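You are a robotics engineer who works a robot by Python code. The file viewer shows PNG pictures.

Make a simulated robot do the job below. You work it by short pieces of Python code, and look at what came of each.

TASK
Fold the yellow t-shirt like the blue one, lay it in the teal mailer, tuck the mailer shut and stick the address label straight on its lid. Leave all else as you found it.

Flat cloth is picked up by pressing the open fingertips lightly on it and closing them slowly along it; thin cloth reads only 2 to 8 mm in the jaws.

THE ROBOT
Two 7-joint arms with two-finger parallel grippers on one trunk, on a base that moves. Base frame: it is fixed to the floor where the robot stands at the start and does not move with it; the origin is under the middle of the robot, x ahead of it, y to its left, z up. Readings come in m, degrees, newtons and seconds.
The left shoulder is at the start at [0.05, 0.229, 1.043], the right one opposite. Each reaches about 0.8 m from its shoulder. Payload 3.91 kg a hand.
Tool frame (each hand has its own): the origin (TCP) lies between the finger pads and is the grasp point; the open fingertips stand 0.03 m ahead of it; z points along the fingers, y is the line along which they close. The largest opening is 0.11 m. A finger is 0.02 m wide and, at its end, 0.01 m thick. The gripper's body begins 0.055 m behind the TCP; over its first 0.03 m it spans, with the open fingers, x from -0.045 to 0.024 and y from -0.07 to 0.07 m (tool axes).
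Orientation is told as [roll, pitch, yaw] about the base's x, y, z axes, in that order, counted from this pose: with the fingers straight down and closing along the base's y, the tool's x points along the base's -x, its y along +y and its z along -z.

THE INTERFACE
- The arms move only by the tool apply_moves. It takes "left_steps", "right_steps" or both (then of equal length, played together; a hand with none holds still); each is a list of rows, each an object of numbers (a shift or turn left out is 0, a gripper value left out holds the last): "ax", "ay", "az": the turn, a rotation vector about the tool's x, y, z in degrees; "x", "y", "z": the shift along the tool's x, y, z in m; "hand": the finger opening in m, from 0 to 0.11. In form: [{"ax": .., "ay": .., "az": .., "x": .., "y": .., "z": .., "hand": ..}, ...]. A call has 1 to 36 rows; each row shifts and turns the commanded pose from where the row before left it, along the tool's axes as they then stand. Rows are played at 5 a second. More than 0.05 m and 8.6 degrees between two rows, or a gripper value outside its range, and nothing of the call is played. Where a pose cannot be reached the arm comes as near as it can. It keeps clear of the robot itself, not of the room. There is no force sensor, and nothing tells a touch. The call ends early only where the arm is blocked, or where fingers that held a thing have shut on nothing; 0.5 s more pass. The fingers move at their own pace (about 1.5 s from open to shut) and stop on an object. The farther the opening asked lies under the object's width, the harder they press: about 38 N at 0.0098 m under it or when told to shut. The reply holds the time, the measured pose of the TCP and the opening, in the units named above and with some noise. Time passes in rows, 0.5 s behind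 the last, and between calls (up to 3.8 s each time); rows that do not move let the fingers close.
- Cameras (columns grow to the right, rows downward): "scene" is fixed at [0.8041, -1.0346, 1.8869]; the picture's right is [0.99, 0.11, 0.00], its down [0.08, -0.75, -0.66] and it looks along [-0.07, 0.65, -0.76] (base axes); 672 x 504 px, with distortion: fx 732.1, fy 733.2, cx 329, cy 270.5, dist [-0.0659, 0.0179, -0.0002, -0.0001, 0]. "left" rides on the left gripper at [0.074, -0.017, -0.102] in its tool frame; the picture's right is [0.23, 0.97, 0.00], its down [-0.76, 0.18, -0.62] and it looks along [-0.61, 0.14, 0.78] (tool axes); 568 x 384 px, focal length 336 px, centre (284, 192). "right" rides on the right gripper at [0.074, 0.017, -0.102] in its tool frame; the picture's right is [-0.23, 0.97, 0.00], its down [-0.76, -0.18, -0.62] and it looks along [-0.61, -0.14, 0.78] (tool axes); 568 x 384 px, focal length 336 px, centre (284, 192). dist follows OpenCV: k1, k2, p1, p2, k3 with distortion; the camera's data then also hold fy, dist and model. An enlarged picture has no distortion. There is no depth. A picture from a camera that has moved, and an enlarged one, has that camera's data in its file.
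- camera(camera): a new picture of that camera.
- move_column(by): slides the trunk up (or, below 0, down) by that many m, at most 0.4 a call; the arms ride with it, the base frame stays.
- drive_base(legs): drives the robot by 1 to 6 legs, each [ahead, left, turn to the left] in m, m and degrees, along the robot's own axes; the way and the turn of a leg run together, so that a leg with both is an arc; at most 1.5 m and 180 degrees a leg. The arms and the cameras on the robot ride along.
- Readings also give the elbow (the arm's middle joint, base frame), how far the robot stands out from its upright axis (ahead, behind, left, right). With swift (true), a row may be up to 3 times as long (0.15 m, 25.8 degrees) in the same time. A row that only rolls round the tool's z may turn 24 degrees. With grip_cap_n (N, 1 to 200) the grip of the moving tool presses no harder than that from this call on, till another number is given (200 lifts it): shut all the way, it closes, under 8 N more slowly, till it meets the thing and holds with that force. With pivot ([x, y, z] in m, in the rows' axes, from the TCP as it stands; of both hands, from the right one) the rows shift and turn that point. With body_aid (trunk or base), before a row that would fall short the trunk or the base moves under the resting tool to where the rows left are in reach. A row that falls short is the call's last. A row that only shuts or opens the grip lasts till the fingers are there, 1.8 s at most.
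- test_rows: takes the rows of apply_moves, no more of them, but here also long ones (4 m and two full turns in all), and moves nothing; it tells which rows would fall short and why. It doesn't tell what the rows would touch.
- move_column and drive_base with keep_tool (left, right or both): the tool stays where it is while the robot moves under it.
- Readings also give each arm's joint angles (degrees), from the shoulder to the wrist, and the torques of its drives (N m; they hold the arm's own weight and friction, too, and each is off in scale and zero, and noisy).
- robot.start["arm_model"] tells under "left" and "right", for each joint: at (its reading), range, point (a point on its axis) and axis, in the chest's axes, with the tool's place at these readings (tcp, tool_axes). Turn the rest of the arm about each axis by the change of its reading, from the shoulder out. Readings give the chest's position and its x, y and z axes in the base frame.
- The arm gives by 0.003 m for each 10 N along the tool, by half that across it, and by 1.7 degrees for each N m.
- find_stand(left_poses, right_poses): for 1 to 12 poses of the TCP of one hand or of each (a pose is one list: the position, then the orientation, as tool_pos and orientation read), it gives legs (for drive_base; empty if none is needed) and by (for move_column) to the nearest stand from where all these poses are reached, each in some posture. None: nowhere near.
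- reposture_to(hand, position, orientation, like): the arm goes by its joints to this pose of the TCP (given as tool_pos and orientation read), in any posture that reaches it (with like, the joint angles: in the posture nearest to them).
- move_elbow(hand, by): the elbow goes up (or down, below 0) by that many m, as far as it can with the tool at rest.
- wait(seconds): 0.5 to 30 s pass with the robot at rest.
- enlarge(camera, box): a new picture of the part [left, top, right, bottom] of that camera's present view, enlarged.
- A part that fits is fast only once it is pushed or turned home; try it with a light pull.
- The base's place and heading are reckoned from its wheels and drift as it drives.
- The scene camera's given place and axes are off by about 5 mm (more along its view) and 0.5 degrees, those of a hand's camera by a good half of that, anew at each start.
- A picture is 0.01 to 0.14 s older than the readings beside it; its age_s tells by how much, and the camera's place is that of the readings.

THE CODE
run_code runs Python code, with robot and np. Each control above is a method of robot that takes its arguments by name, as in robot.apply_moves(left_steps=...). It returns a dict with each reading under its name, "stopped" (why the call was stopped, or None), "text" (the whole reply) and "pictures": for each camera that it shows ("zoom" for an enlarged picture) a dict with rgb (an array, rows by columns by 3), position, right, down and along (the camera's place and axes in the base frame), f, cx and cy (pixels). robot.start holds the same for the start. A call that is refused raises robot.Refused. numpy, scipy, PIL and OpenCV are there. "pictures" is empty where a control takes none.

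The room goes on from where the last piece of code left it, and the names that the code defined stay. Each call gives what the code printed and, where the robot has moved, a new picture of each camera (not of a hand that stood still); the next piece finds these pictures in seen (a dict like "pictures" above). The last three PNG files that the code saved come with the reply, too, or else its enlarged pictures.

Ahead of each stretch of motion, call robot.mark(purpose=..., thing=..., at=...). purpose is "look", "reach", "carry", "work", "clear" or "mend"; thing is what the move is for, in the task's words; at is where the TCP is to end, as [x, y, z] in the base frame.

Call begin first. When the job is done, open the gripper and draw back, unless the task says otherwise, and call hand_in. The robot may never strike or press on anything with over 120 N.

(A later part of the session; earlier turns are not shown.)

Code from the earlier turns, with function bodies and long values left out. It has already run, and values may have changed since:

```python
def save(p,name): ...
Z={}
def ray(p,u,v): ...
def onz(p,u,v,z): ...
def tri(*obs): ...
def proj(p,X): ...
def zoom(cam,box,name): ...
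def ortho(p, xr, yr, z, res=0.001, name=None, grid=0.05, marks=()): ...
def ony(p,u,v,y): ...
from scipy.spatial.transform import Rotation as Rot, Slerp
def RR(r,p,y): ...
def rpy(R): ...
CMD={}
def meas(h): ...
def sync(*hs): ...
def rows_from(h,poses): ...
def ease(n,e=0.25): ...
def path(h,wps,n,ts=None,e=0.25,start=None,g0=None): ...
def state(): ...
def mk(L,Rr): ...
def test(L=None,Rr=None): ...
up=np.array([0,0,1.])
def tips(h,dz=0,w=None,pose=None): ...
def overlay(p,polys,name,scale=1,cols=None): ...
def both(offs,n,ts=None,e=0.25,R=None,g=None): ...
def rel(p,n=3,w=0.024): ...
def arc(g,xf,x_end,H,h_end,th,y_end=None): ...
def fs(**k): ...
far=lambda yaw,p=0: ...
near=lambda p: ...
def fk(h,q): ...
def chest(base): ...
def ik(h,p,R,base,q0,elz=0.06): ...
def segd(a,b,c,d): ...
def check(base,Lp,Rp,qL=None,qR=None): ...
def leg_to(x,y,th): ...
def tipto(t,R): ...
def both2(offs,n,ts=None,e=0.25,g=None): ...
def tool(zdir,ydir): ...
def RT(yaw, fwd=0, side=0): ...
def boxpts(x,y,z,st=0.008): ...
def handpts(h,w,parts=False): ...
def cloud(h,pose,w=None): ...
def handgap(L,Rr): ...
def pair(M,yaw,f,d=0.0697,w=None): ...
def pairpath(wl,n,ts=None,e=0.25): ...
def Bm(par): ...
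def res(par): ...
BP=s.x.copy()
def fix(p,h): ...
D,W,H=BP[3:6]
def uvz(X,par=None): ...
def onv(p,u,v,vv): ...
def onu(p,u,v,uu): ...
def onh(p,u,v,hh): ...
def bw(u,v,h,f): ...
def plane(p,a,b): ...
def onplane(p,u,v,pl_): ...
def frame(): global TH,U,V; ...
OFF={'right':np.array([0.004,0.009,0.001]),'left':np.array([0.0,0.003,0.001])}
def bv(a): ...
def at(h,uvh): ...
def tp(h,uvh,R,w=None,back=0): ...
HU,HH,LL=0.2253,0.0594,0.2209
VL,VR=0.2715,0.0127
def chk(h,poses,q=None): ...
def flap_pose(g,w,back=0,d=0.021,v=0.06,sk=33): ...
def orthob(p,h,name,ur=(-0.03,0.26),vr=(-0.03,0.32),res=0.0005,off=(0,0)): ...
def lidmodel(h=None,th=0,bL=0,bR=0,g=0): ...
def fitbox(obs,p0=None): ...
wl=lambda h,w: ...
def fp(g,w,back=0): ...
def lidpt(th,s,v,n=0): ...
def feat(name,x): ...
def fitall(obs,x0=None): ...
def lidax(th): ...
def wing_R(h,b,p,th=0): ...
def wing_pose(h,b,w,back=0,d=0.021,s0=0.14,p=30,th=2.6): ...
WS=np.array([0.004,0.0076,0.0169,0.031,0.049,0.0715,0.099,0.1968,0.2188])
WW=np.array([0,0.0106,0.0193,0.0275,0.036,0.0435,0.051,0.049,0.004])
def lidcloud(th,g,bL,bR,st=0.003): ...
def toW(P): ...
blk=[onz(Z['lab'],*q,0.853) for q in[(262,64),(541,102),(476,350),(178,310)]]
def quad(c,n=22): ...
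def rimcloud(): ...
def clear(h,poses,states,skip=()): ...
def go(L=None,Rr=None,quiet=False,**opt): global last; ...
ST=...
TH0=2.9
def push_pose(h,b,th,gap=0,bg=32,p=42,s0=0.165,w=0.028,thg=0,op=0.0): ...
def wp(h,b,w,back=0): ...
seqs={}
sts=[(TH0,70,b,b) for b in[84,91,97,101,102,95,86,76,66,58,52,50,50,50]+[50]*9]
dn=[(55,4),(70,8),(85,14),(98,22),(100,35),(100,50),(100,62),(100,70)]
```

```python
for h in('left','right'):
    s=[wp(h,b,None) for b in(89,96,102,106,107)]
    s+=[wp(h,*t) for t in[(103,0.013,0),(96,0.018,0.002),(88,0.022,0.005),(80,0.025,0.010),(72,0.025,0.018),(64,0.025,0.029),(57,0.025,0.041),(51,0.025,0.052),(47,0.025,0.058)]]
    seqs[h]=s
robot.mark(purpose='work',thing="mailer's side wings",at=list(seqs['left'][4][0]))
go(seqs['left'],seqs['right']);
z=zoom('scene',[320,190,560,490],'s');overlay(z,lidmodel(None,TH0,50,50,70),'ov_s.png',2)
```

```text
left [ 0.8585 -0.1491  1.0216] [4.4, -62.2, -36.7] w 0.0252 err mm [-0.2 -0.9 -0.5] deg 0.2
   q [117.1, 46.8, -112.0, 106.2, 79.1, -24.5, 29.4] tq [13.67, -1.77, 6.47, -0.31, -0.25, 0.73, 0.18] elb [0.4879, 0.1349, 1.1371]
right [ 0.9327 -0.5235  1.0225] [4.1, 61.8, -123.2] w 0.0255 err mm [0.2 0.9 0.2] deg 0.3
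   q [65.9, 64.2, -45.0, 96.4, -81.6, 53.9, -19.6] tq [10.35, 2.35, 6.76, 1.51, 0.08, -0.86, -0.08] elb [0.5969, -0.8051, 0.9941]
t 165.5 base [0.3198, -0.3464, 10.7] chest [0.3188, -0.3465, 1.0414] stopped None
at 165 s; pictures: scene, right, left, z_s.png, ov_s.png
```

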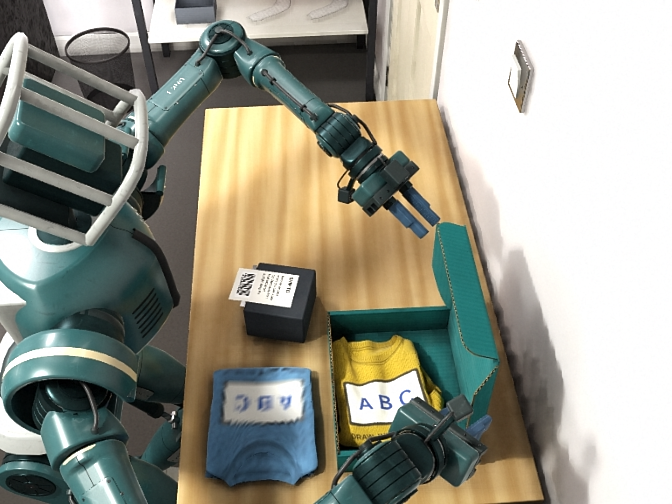

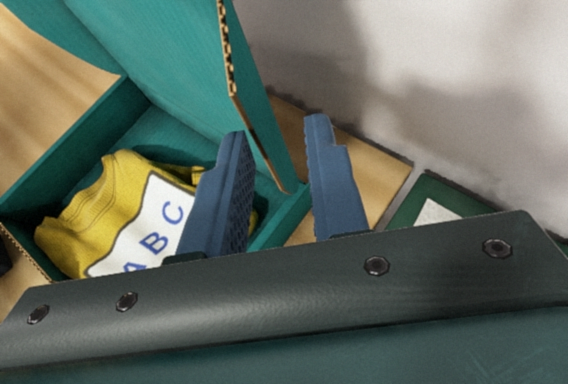

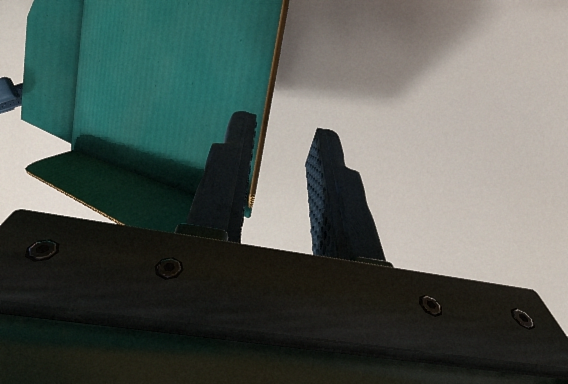

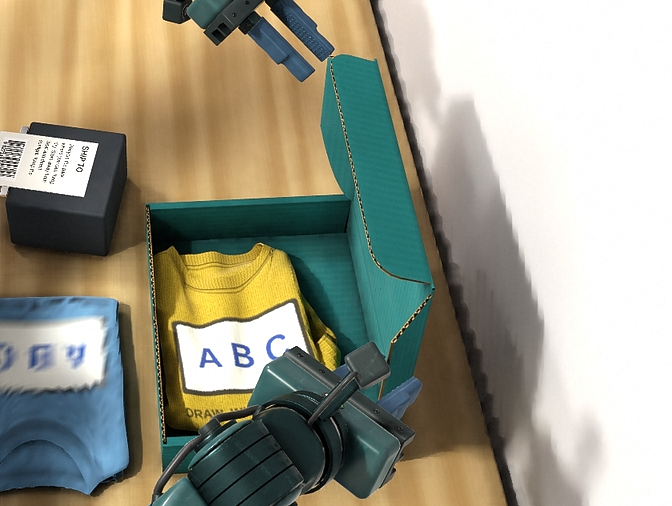

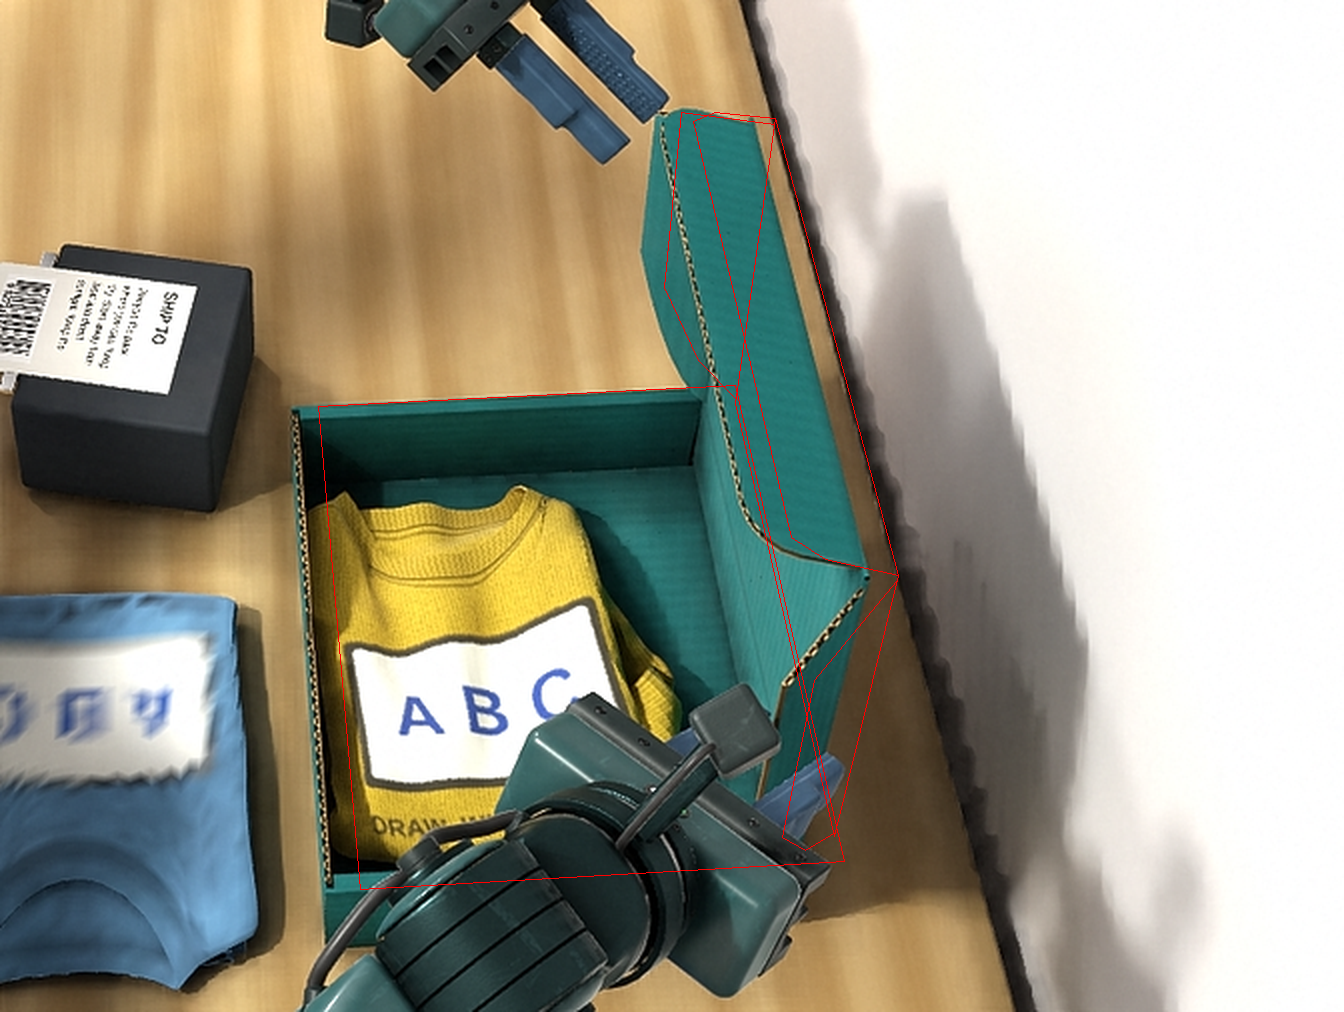

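```python
zoom('scene',[420,205,490,275],'a');zoom('scene',[450,335,530,405],'b2');zoom('scene',[320,295,470,325],'c1');
```

```text
at 165 s; pictures: z_a.png, z_b2.png, z_c1.png
```

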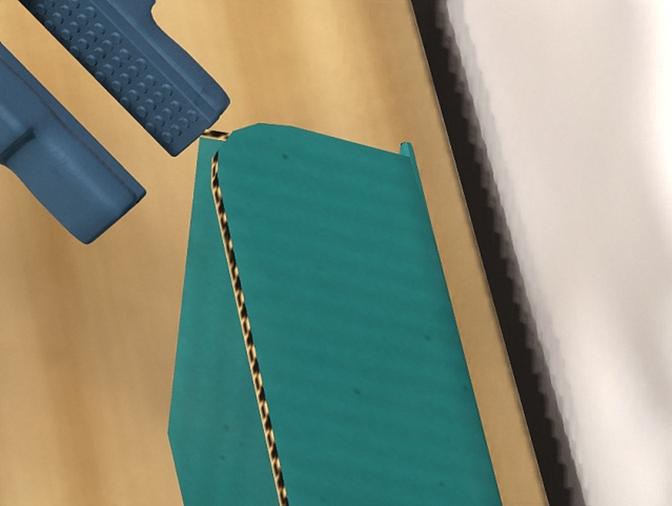

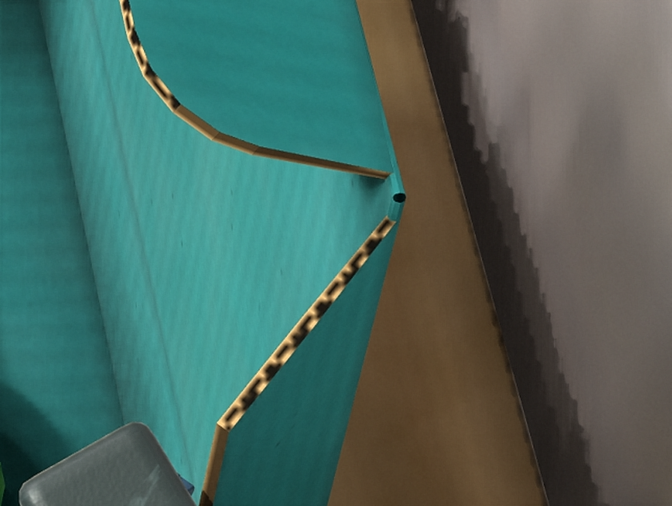

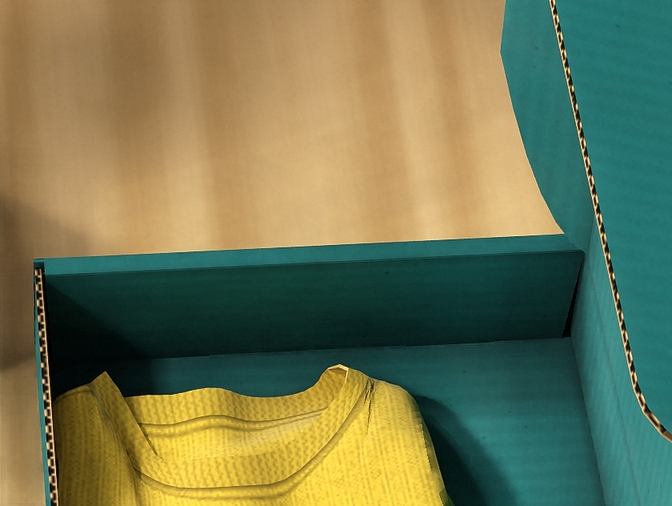

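```python
ST=fitall([(Z['c1'],(34,259),'FLt'),(Z['s'],(162,443),'FRt'),(Z['s'],(163,472),'FRb'),
  (Z['a'],(406,148),'cL'),(Z['b2'],(399,198),'cR'),(Z['a'],(215,152),'fL'),(Z['b2'],(177,108),'fR'),(Z['a'],(201,134),'wL'),(Z['b2'],(224,427),'wR')],np.r_[BP[:3],3,70,50,50])
BP[:3]=ST[:3];frame();TH0=ST[3]
print('block corner',uvz(blk[2]),uvz(blk[1]))
for h in('left','right'):
    p,R=meas(h);t=uvz(p+0.03*R[:,2])-OFF[h];print(h,'tip',t,'tip dist from crease',np.linalg.norm(t[:2]-lidpt(TH0,0.17,VL if h=='left' else VR)[:2]))
bw0={'left':ST[5],'right':ST[6]}
for h in('left','right'):
    p,R=CMD[h];b=bw0[h]
    s=path(h,[(p-0.02*R[:,2],None,0.025),push_pose(h,b,TH0,gap=0.018,w=0.066,s0=0.172,op=0.008),push_pose(h,b,TH0,gap=0.005,w=0.032,op=0.0)],13,ts=[0.2,0.6,1],e=0.2)
    seqs[h]=s;clear(h,s,[(TH0,70,ST[5],ST[6])]*len(s))
test(seqs['left'],seqs['right'])
```

```text
box [ 0.7585 -0.5088] 9.82 lid,flap,wingL,wingR [ 2.2 70.3 51.4 47.5] res [-0.5 -0.7  1.2  1.5 -0.6  1.  -0.5 -0.5 -0.5 -1.   2.8 -0.2 -2.   0.4
 -0.1 -0.1  0.4 -0.5] moved [-0.0191  0.0056]
block corner [-0.0452  0.2591  0.0715] [-0.0171  0.3726  0.0715]
left tip [0.1797 0.3182 0.2251] tip dist from crease 0.06092255794223857
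right tip [ 0.1847 -0.0319  0.2259] tip dist from crease 0.05616855380447051
left {('fing', 'wL'): (0.0049, 12)}
right {('fing', 'wR'): (0.004, 12)}
left_steps 13 max step 0.0098 4.64
right_steps 13 max step 0.0105 4.57
every row is in reach
at 165 s; pictures: scene
```

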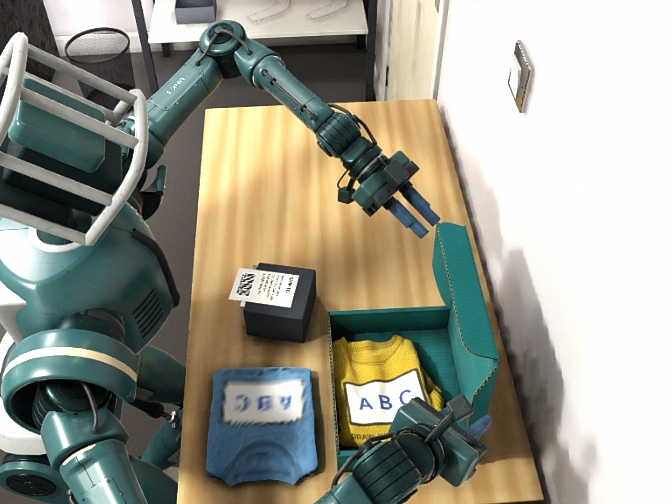

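```python
dn=[(0,2.5),(0.1,3),(0.22,4.5),(0.35,6.5),(0.48,9),(0.61,12),(0.74,15.5),(0.86,19),(0.95,23),(1,27),(1,30),(1,31)]
for h in('left','right'):
    seqs[h]=seqs[h]+[push_pose(h,bw0[h]+f*(100-bw0[h]),t,w=0.031-0.002*f) for f,t in dn]
robot.mark(purpose='work',thing="mailer's lid",at=list(push_pose('left',100,68)[0]))
go(seqs['left'],seqs['right']);
z=zoom('scene',[300,220,540,490],'s');overlay(z,lidmodel(None,31,100,100,70),'ov_s.png',2)
```

```text
left [ 0.8127 -0.1971  0.9827] [0.1, -48.1, -48.3] w 0.0 err mm [-1.3 -0.3  0.8] deg 0.1
   q [116.2, 42.3, -110.7, 106.1, 107.0, -34.5, 1.0] tq [12.47, -1.57, 6.01, 0.89, 0.17, 1.06, 0.13] elb [0.5071, 0.1201, 1.1419]
right [ 0.8701 -0.4971  0.983 ] [0.2, 47.9, -112.1] w 0.0 err mm [ 0.2 -0.7  1.1] deg 0.2
   q [66.8, 63.4, -47.2, 101.3, -77.1, 69.1, -24.2] tq [8.42, 0.8, 5.81, 2.43, 0.65, -0.61, -0.1] elb [0.601, -0.8019, 0.995]
t 170.7 base [0.3198, -0.3463, 10.7] chest [0.3185, -0.3465, 1.0419] stopped None
at 171 s; pictures: scene, right, left, z_s.png, ov_s.png
```

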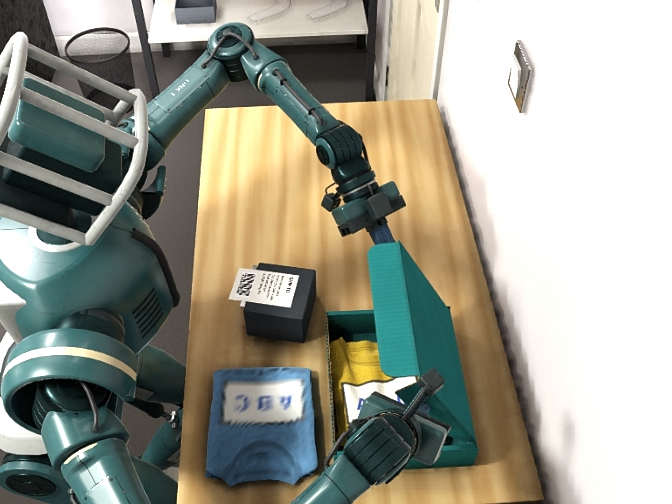

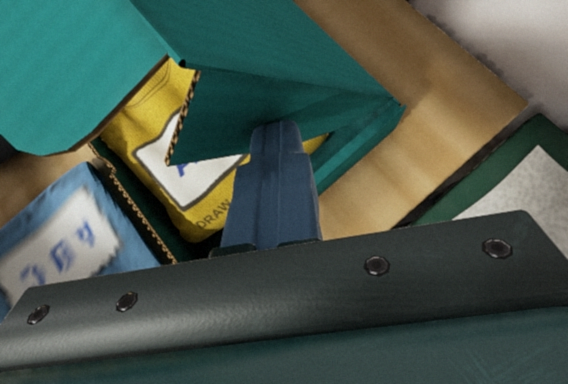

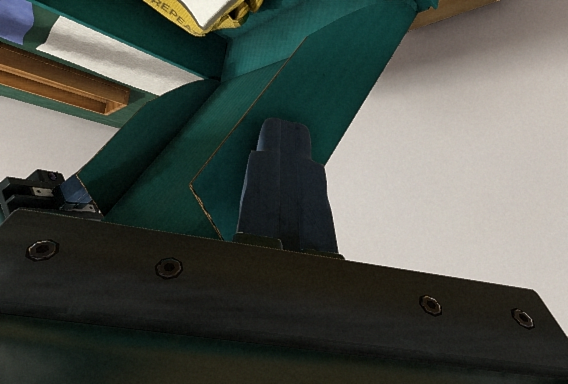

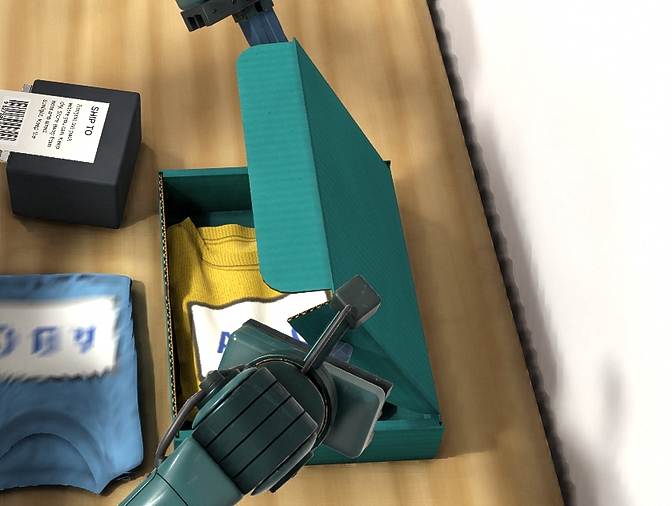

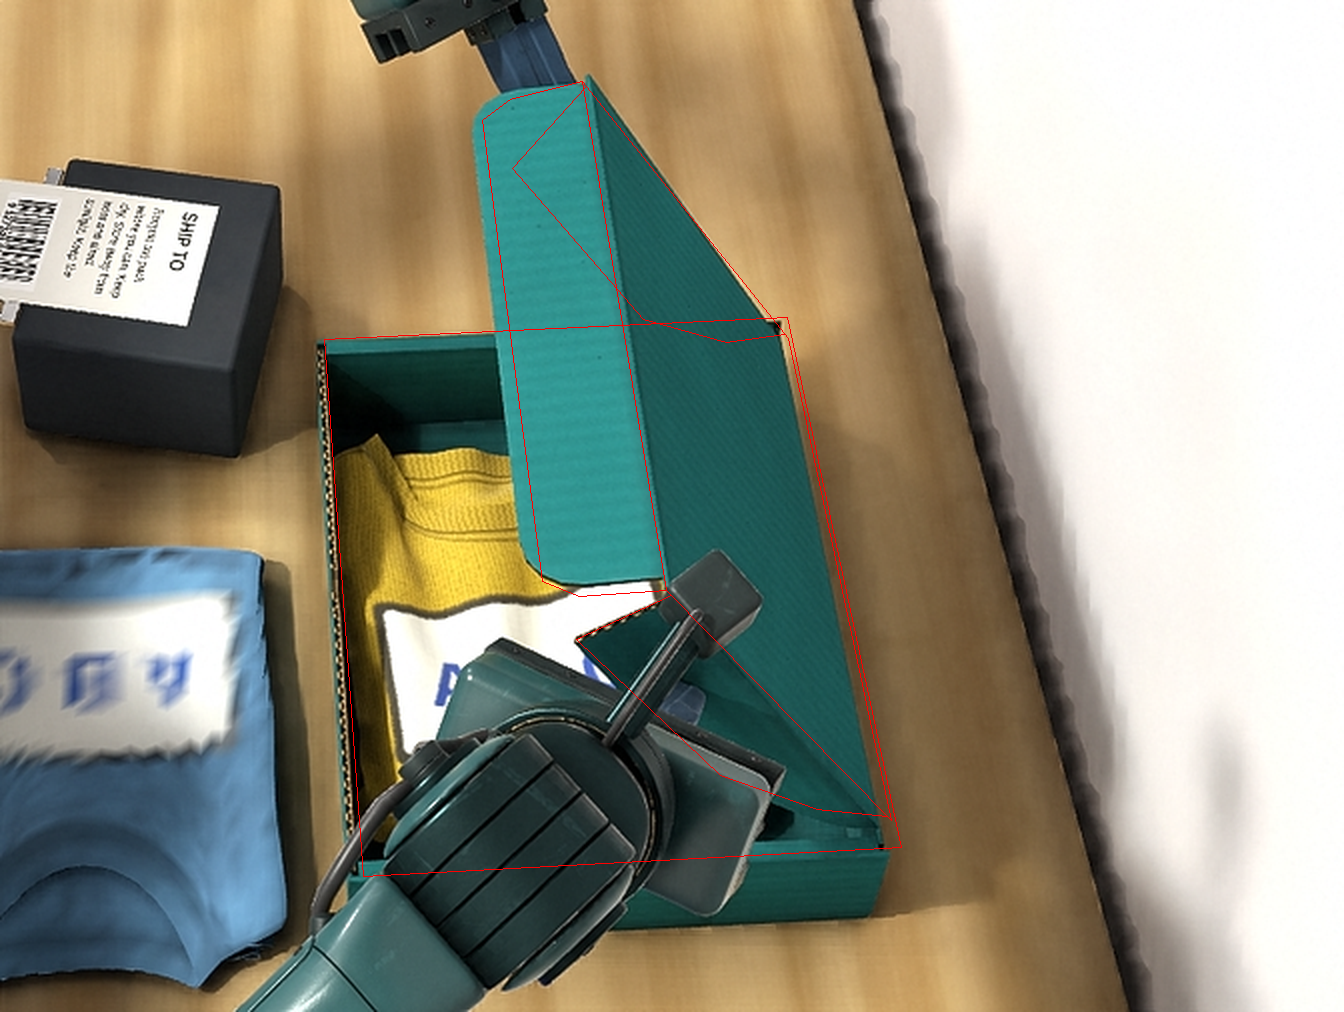

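```python
ths=[33,36,40,44,48,52,56,59.5,62.5,65,67,68.5,69]
du=lambda t:np.interp(t,[31,44,67],[-0.002,-0.002,0.022])
for h in('left','right'):
    seqs[h]=[]
    for t in ths:
        p,R,w=push_pose(h,np.interp(t,[31,58,69],[100,100,96]),t,w=0.029);seqs[h].append((p+du(t)*U,R,w))
test(seqs['left'],seqs['right'])
go(seqs['left'],seqs['right']);
BPs=BP.copy();BP[:2]+=(0.022*U)[:2]
z=zoom('scene',[300,250,540,490],'s');overlay(z,lidmodel(None,69,96,96,70),'ov_s.png',2)
```

```text
left_steps 13 max step 0.0117 0.0
right_steps 13 max step 0.0117 0.0
every row is in reach
left [ 0.7801 -0.2008  0.8883] [0.1, -48.0, -48.2] w 0.0 err mm [-1.2 -0.4  1. ] deg 0.1
   q [111.8, 43.1, -121.6, 115.1, 82.8, -21.9, 19.2] tq [12.25, -2.26, 6.58, 1.75, -0.07, 1.04, 0.15] elb [0.5111, 0.125, 1.1211]
right [ 0.8379 -0.5046  0.8883] [0.1, 47.8, -112.1] w 0.0 err mm [-0.  -0.7  1. ] deg 0.2
   q [51.8, 71.3, -49.7, 109.9, -78.1, 53.8, -29.4] tq [7.38, 3.64, 6.32, 1.81, 0.37, -0.67, -0.13] elb [0.558, -0.829, 0.982]
t 173.7 base [0.3198, -0.3464, 10.7] chest [0.3184, -0.3463, 1.042] stopped None
at 174 s; pictures: scene, right, left, z_s.png, ov_s.png
```

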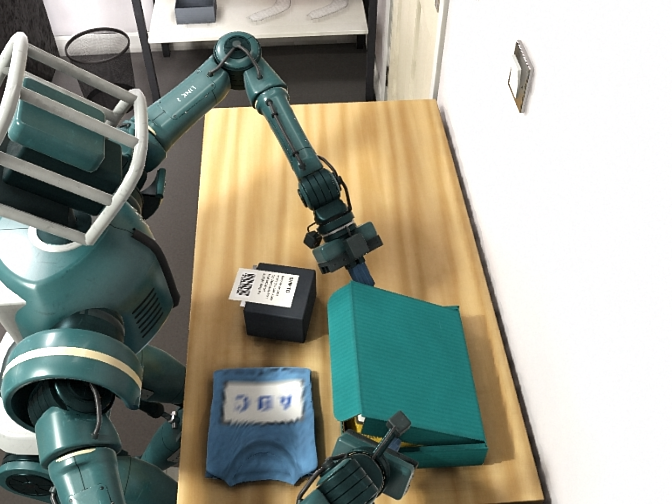

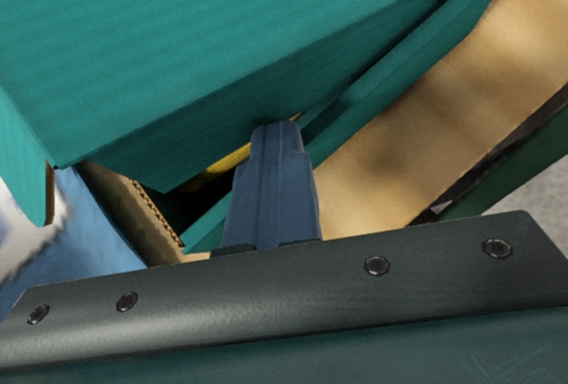

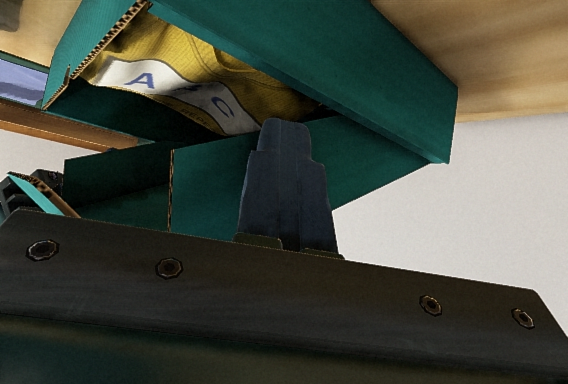

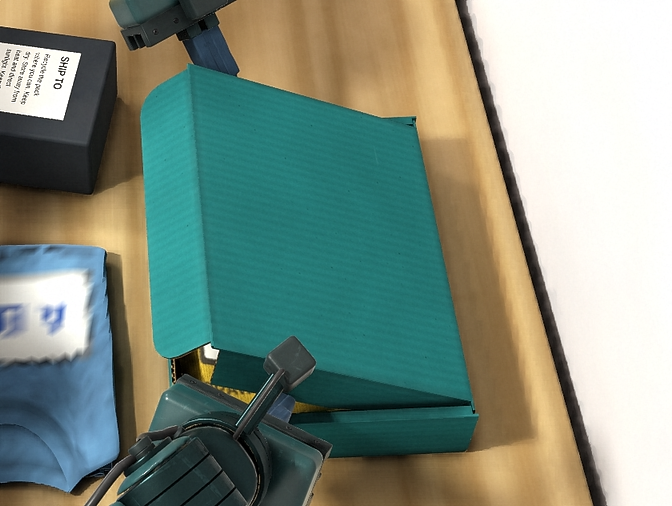

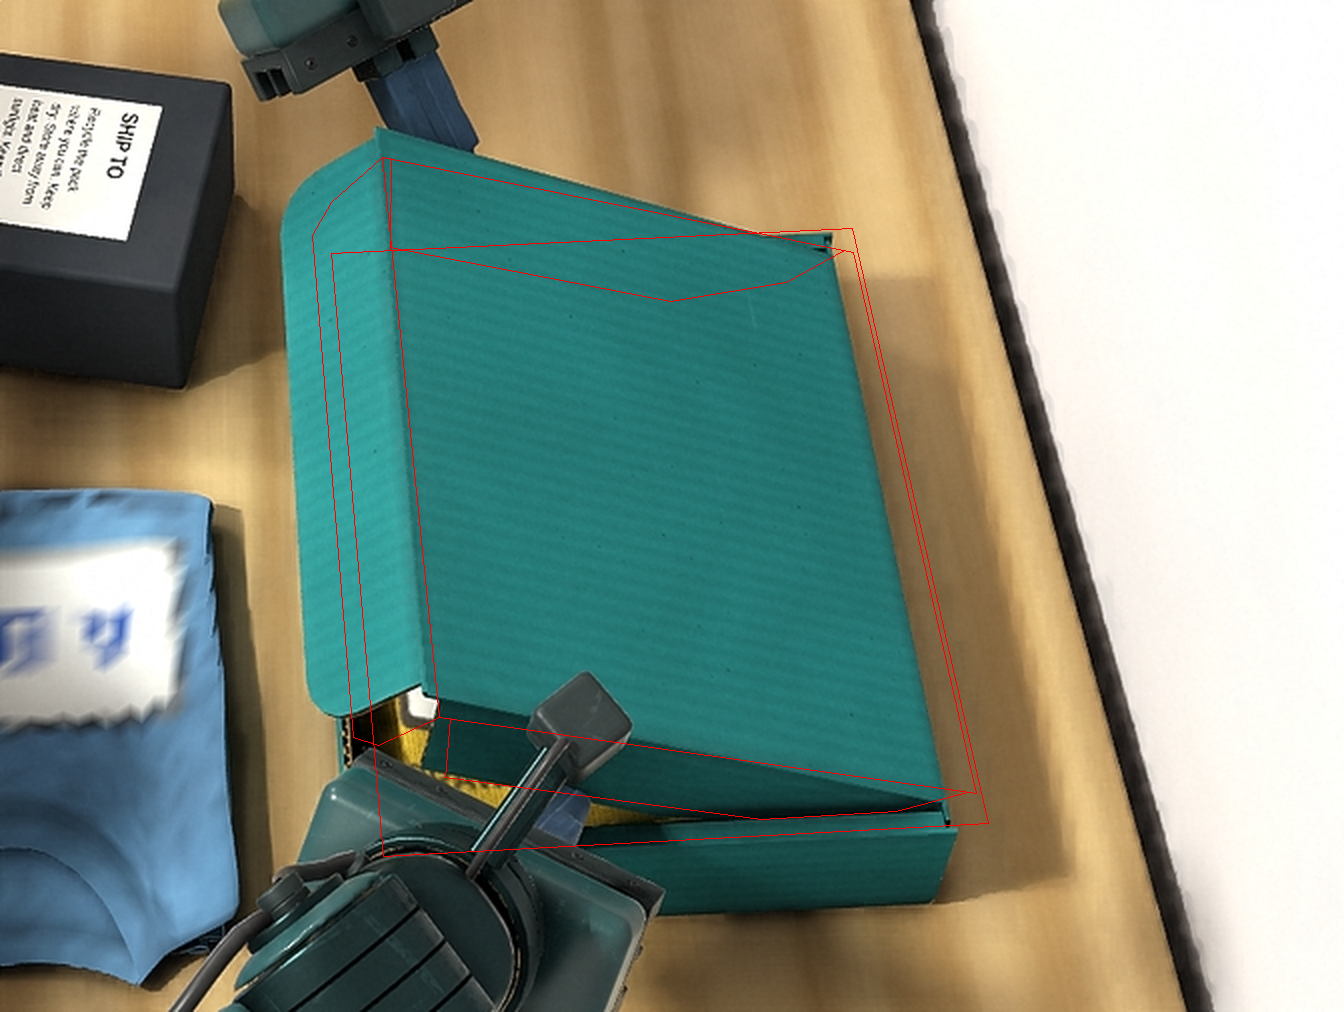

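```python
zoom('scene',[325,270,385,320],'a');zoom('scene',[325,395,385,445],'b2');zoom('scene',[440,425,500,475],'c2');zoom('scene',[430,290,480,325],'c1');
```

```text
at 174 s; pictures: z_b2.png, z_c2.png, z_c1.png
```

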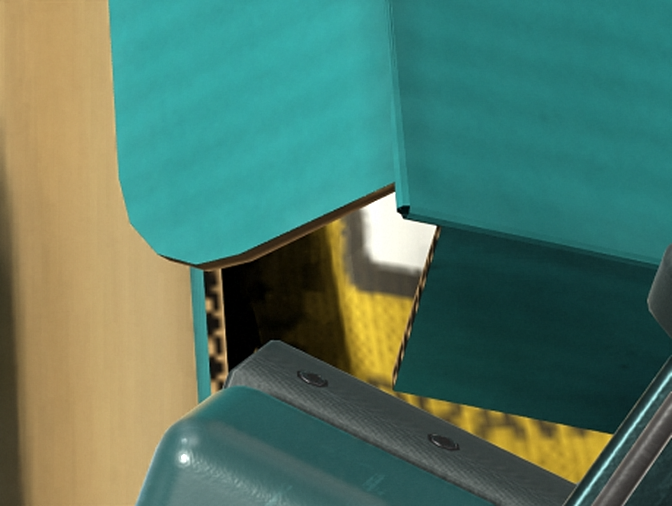

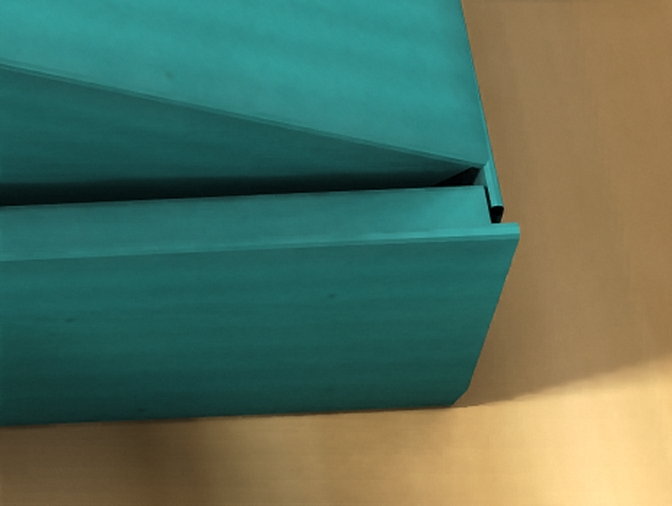

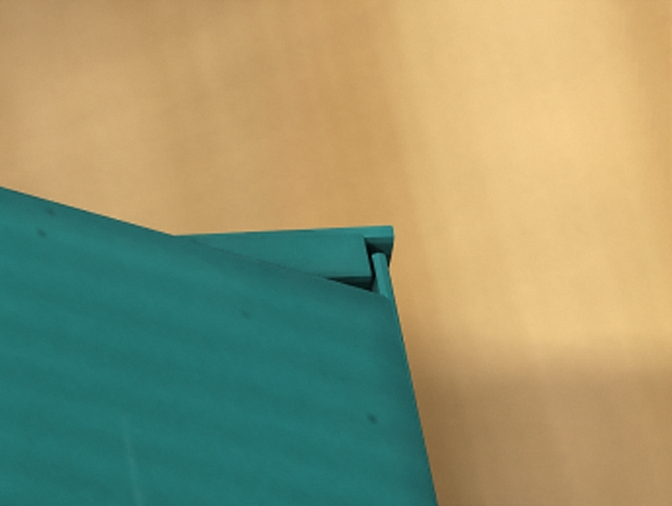

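```python
ST=fitall([(Z['c1'],(394,228),'BLt'),(Z['c2'],(519,228),'BRt'),(Z['c2'],(460,403),'BRb'),(Z['s'],(190,66),'cL'),(Z['b2'],(404,212),'cR'),(Z['b2'],(131,228),'fR'),(Z['s'],(141,113),'fL'),(Z['b2'],(394,388),'wR')],np.r_[BP[:3],64,70,96,96])
BP[:3]=ST[:3];frame();TH1=ST[3]
def corner_pose(h,R,C,nrm,op=0.0):
    cs=np.array([R@[a,c,0.03] for a in(-0.009,0.009) for c in(-0.0085,0.0085)]);d=cs@bv(nrm)
    k=d>d.max()-0.0015
    return (at(h,C)-cs[k].mean(0)-(d.max()-d[k].mean())*bv(nrm),R,op)
Rtop=wing_R('left',50,66)[0]
def top_pose(th,gap=0,s=0.115,v=0.2):
    return corner_pose('left',Rtop,lidpt(th,s,v,-0.0015-gap),lidax(th)[1])
p,R=CMD['left']
L=path('left',[(p+0.016*V+0.008*up,None,None),(top_pose(TH1,0.028,0.135,0.295)[0],Rot.from_matrix(np.array([R,Rtop])).mean().as_matrix(),None),top_pose(TH1,0.02,0.118,0.215),top_pose(TH1+3,0)],14,ts=[0.18,0.48,0.78,1],e=0.2)
L=[(a_,b_,None) for a_,b_,_ in L]
clear('left',L[2:],[(TH1,70,88,88)]*len(L));test(L)
```

```text
box [ 0.7684 -0.5054] 9.03 lid,flap,wingL,wingR [65.9 60.6 96.  92.9] res [ 0.9 -0.3  0.3 -0.1  0.1 -0.9 -2.8  2.5 -1.9  2.2  2.1  4.2  2.2 -9.4
 -0.7  0. ] moved [-0.0069  0.0056]
left {('fing', 'wL'): (0.0114, 0), ('fing', 'lid'): (0.0012, 11)}
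left_steps 14 max step 0.0302 4.08
every row is in reach
at 174 s; pictures: scene
```

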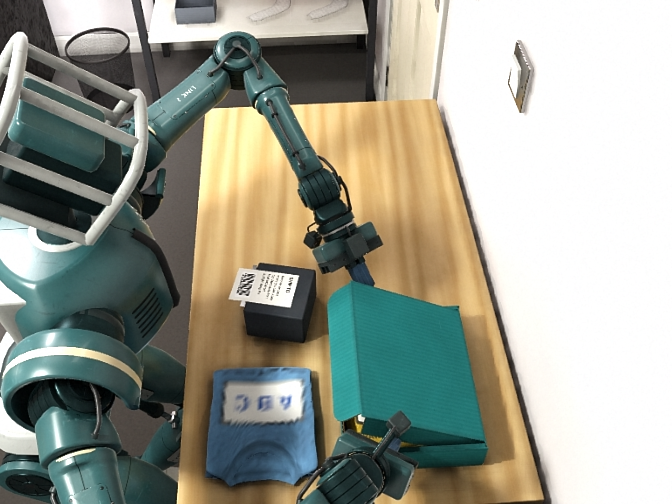

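```python
robot.mark(purpose='work',thing="mailer's lid",at=list(L[-1][0]))
go(L);
z=zoom('scene',[300,250,540,490],'s');overlay(z,lidmodel(None,69,90,90,68),'ov_s.png',2)
pr=fix(robot.camera(camera='right')['pictures']['right'],'right');overlay(pr,lidmodel('right',69,90,90,68),'ov_right.png',2)
```

```text
left [ 0.854  -0.2788  0.9179] [0.2, -24.1, -31.0] w 0.0 err mm [-0.8 -0.3  2.2] deg 0.2
   q [116.7, 10.3, -118.2, 83.7, 109.0, -50.3, 26.1] tq [13.79, 0.28, 4.64, 0.2, 0.14, 0.56, 0.11] elb [0.5941, -0.024, 1.172]
right [ 0.8381 -0.5039  0.8879] [0.1, 47.8, -112.1] w 0.0 err mm [0.2 0.  0.6] deg 0.2
   q [53.7, 71.7, -52.2, 109.9, -77.6, 53.0, -29.6] tq [8.09, 4.3, 7.2, 1.48, 0.25, -0.71, -0.12] elb [0.5579, -0.829, 0.986]
t 176.7 base [0.3198, -0.3463, 10.7] chest [0.3184, -0.3462, 1.0423] stopped None
at 177 s; pictures: scene, left, z_s.png, ov_s.png, ov_right.png
```

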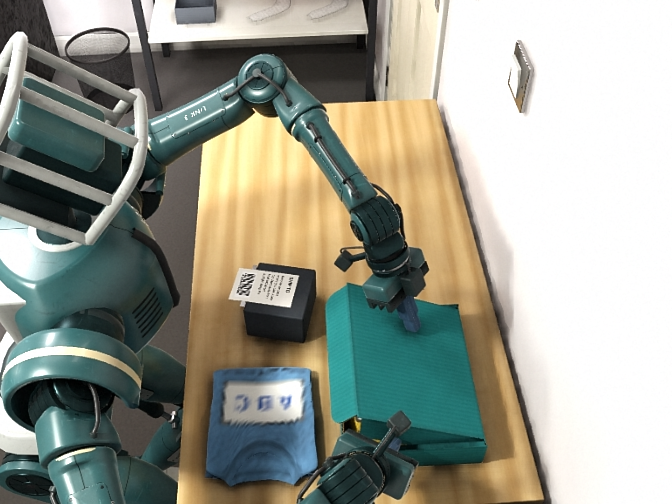

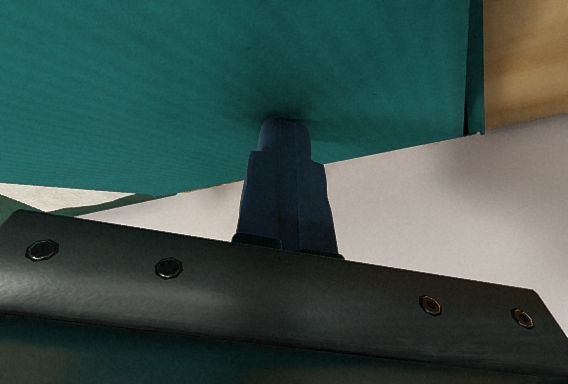

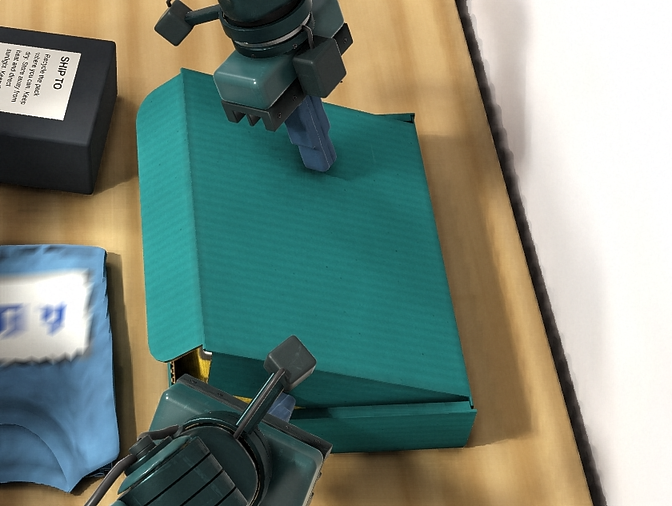

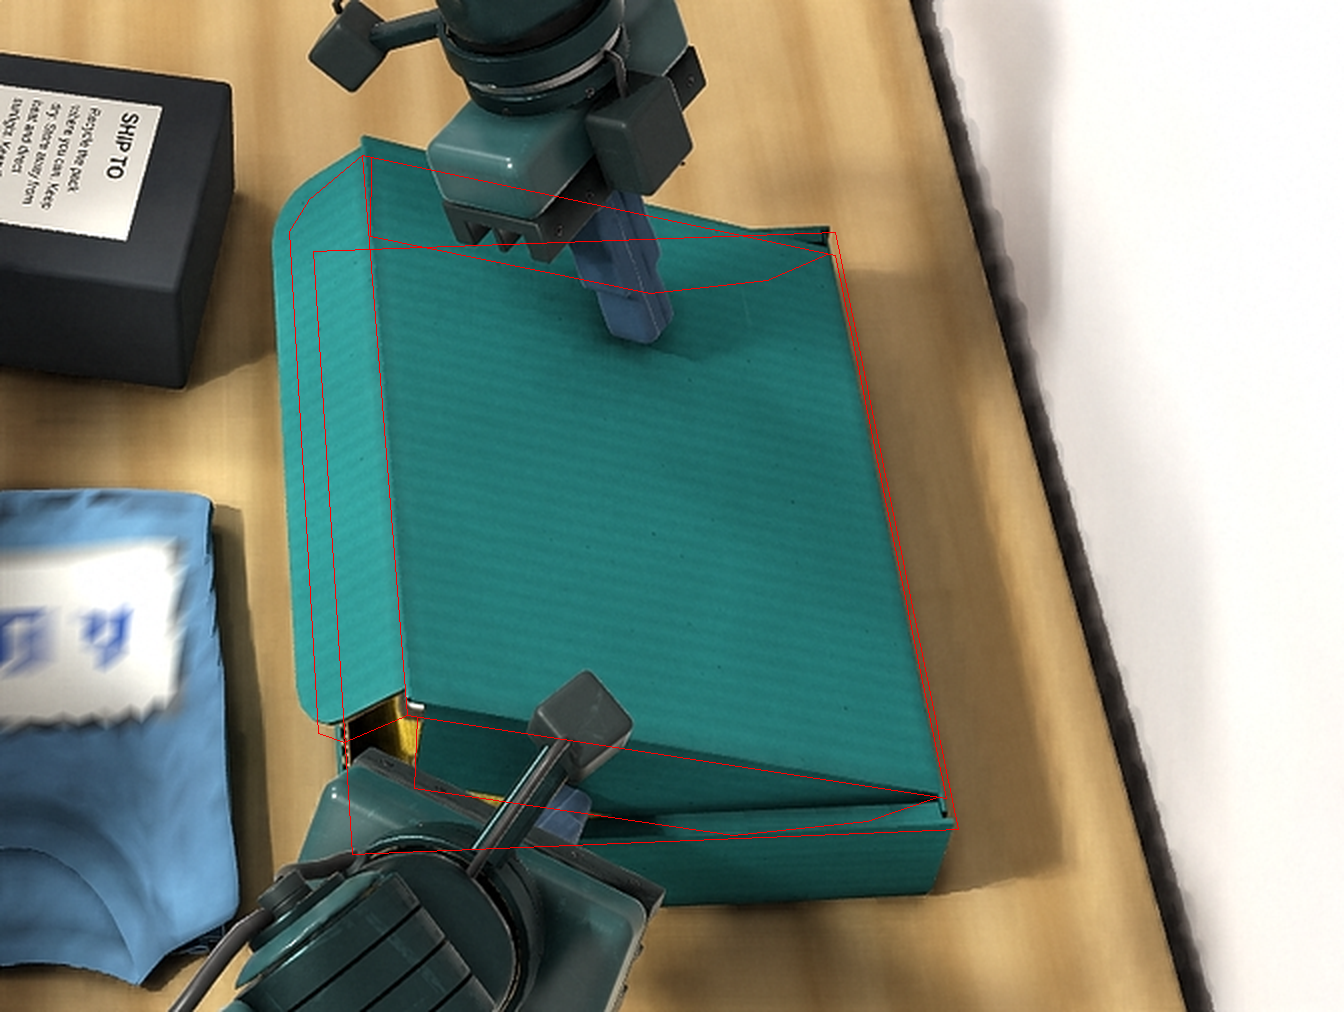

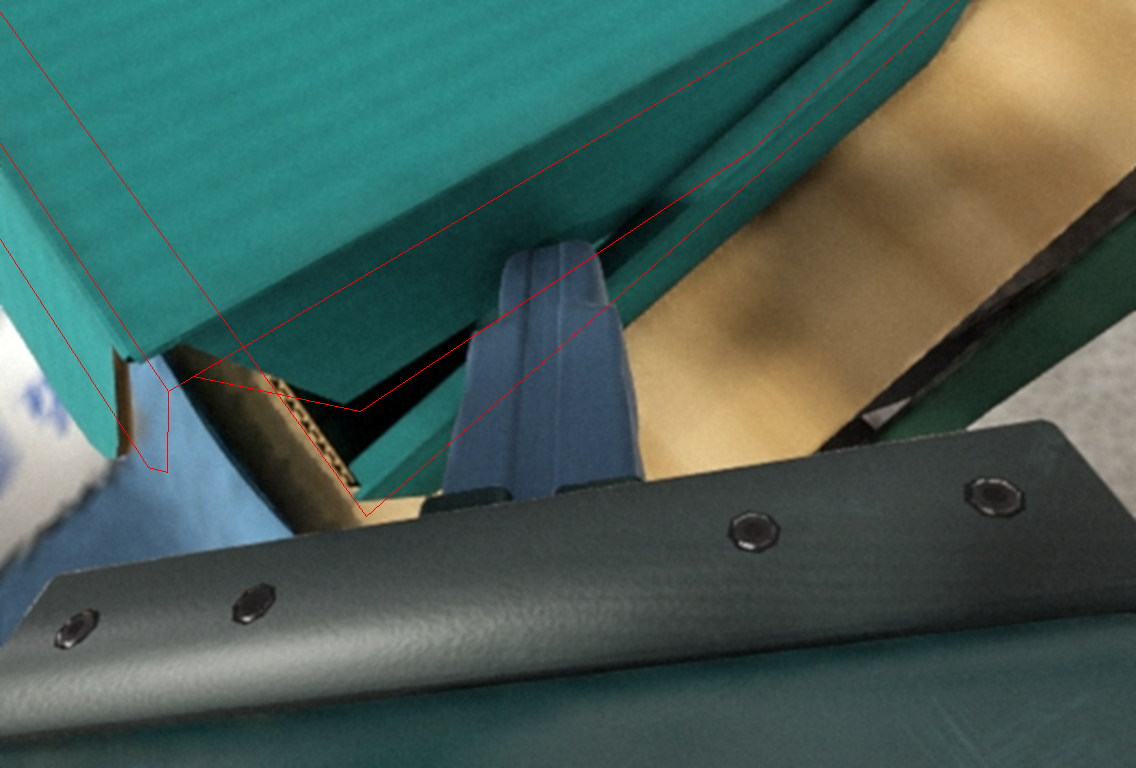

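```python
zoom('scene',[325,395,385,445],'b2');zoom('scene',[318,272,378,322],'a');zoom('right',[0,130,200,265],'Rf');
```

```text
at 177 s; pictures: z_b2.png, z_a.png, z_Rf.png
```

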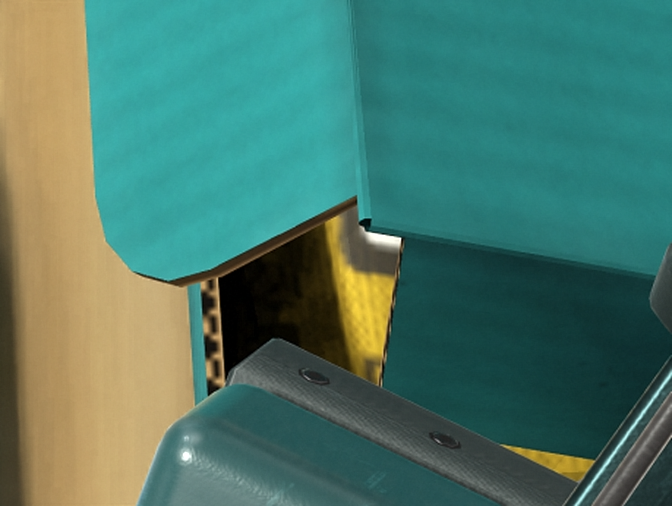

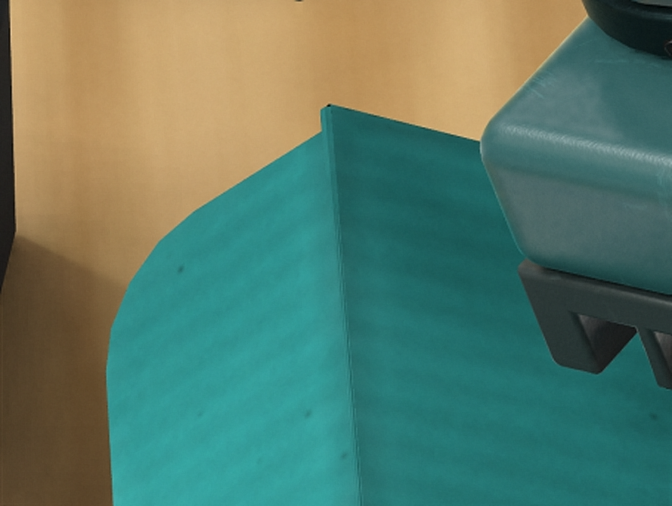

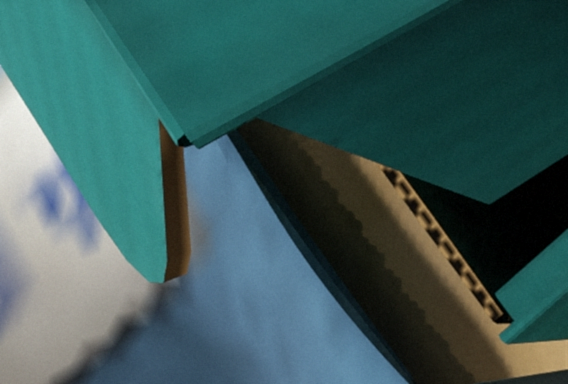

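```python
z=Z['s']
ST=fitall([(z,(414,114),'BLt'),(z,(476,410),'BRt'),(z,(466,445),'BRb'),(Z['a'],(328,108),'cL'),(Z['b2'],(365,224),'cR')],np.r_[BP[:3],68,70,90,90])
BP[:3]=ST[:3];frame();TH1=ST[3]
pr=fix(Z['Rf'],'right')
o=onh(pr,505,343,H);print('right cam: FR corner',o)
pr2=dict(pr);pr2['position']=pr['position']-bv([o[0],o[1],0])
X,e=tri((Z['b2'],365,224),(pr2,185,142));print('crease end',uvz(X),e,'model',lidpt(TH1,LL,VR))
def line2(pa,a1,a2,pb,b1,b2,v):
    o1,n1=plane(pa,a1,a2);o2,n2=plane(pb,b1,b2);o3=Bm(BP)(0,v,0)
    return uvz(np.linalg.solve(np.array([n1,n2,V]),[n1@o1,n2@o2,V@o3]))
E=line2(Z['b2'],(86,5),(95,190),pr2,(3,68),(110,240),0.06);print('flap edge',E)
C=lidpt(TH1,LL,0.06);d=E-C;print('length',np.hypot(d[0],d[2]),'gamma',np.degrees(np.arctan2(-d[0],d[2]))-TH1)
print('front wall inner top, scene',onh(Z['b2'],218,280,H),onh(Z['b2'],202,285,H))
```

```text
box [ 0.7668 -0.5026] 9.21 lid,flap,wingL,wingR [67.2 70.  90.  90. ] res [ 0.3 -1.2  0.5 -0.2 -1.8  0.8 -0.   1.2  0.9 -0.5] moved [-0.0084  0.009 ]
right cam: FR corner [0.0049 0.0076 0.0594]
crease end [0.0208 0.0115 0.1456] [0.0003, 0.0003] model [0.0216 0.0127 0.1449]
flap edge [-0.0173  0.06    0.1092]
length 0.05284186564231584 gamma 65.26696950927388
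front wall inner top, scene [0.0029 0.0517 0.0594] [0.0003 0.0509 0.0594]
at 177 s; pictures: none, as the robot has not moved
```

```python
OFF['right'][:2]=[0.0049,0.0076];LL=0.2215;FL=0.051
def lidcloud(th,g,bL,bR,st=0.003):
    out={}
    S,Vv=np.meshgrid(np.arange(0,LL,st*2),np.linspace(VR,VL,45));out['lid']=np.array([lidpt(th,s,v) for s,v in zip(S.ravel(),Vv.ravel())])
    c,s_=np.cos(np.radians(g)),np.sin(np.radians(g))
    out['flap']=np.array([lidpt(th,LL+w*c,v,w*s_) for w in np.linspace(0,FL,14) for v in np.linspace(0.015+0.015*(w/FL)**6,W-0.015-0.015*(w/FL)**6,70)])
    for k,v0,sg,b in(('wL',VL,1,bL),('wR',VR,-1,bR)):
        c,s_=np.cos(np.radians(b)),np.sin(np.radians(b))
        out[k]=np.array([lidpt(th,s,v0+sg*w*c,w*s_) for s in np.arange(0.004,0.219,st) for w in np.linspace(0,np.interp(s,WS,WW),12)])
    return out
Rfl=wing_R('right',58,44)[0]
def flap_push(th,g,gap=0,d=0.030,v=0.095,hmin=0.012):
    es,en=lidax(th);gr=np.radians(g);df=es*np.cos(gr)+en*np.sin(gr);nin=-es*np.sin(gr)+en*np.cos(gr)
    c=lidpt(th,LL,v);d=min(d,(c[2]-H-hmin)/-df[2])
    cs=np.array([Rfl@[a,c_,0.03] for a in(-0.009,0.009) for c_ in(-0.0085,0.0085)]);k=np.argmax(cs@U)
    deep=np.max(cs@bv(nin))-cs[k]@bv(nin)
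    return (at('right',c+d*df-(0.0015+gap)*nin)-cs[k]-deep*bv(nin),Rfl,None)
p,R=CMD['right']
Rm=Rot.from_matrix(np.array([R,Rfl])).mean().as_matrix()
R1=path('right',[(p-0.018*V+0.008*up-0.005*U,None,None),(flap_push(TH1,68,0.035,v=-0.01)[0]-0.012*up,Rm,None),flap_push(69,68,0.022,v=0.07),flap_push(70,68,0.004)],17,ts=[0.15,0.5,0.8,1],e=0.18)
pl_,Rl=CMD['left']
def top_cmd(th): return (pl_+(top_pose(th)[0]-top_pose(TH1)[0]),Rl,None)
L1=[top_cmd(t) for t in np.interp(np.arange(17),[0,5,16],[TH1,TH1,70])]
ps=[(70.3,72),(70.6,77),(71,83),(71.3,89),(71.6,95),(72,100),(72,103),(72,104)]
R2=[flap_push(*x) for x in ps];L2=[top_cmd(x[0]) for x in ps]
dn=[(74,104),(77,104),(79,102),(81,99)]
R3=[flap_push(*x) for x in dn];L3=[top_cmd(x[0]) for x in dn]
clear('right',R1[2:],[(69,68,88,88)]*15);clear('right',R2+R3,[x+(88,88) for x in ps+dn])
print(min(handgap(L1+L2+L3,R1+R2+R3)))
test(L1+L2+L3,R1+R2+R3);chk('right',[R1[-1],R3[-1]]);
```

```text
right {('fing', 'wR'): (0.0157, 3), ('fing', 'flap'): (0.003, 14)}
right {('fing', 'flap'): (0.0013, 0), ('fing', 'rim'): (0.0019, 10), ('fing', 'lid'): (0.0162, 11)}
0.096
left_steps 29 max step 0.006 0.0
right_steps 29 max step 0.0334 3.0
right hand would fall short: row 10, 11, 12, 13 (row 10: joint 4 at its end (1 is at the shoulder); short by 0.003 m and 1.0 degrees; another posture of the arm reaches the last pose; with body_aid the robot looks for a place from which the rows are in reach)
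right [ 111.   63. -110.  143. -123.   54.   62.] 12.2 elbow [-0.206  -0.2659  0.3101] wrist [-0.1314  0.0225  0.2689]
right [ 104.   62. -116.  143. -141.   52.   70.] 0.0 elbow [-0.1961 -0.2628  0.29  ] wrist [-0.1341  0.0226  0.2188]
at 177 s; pictures: scene
```

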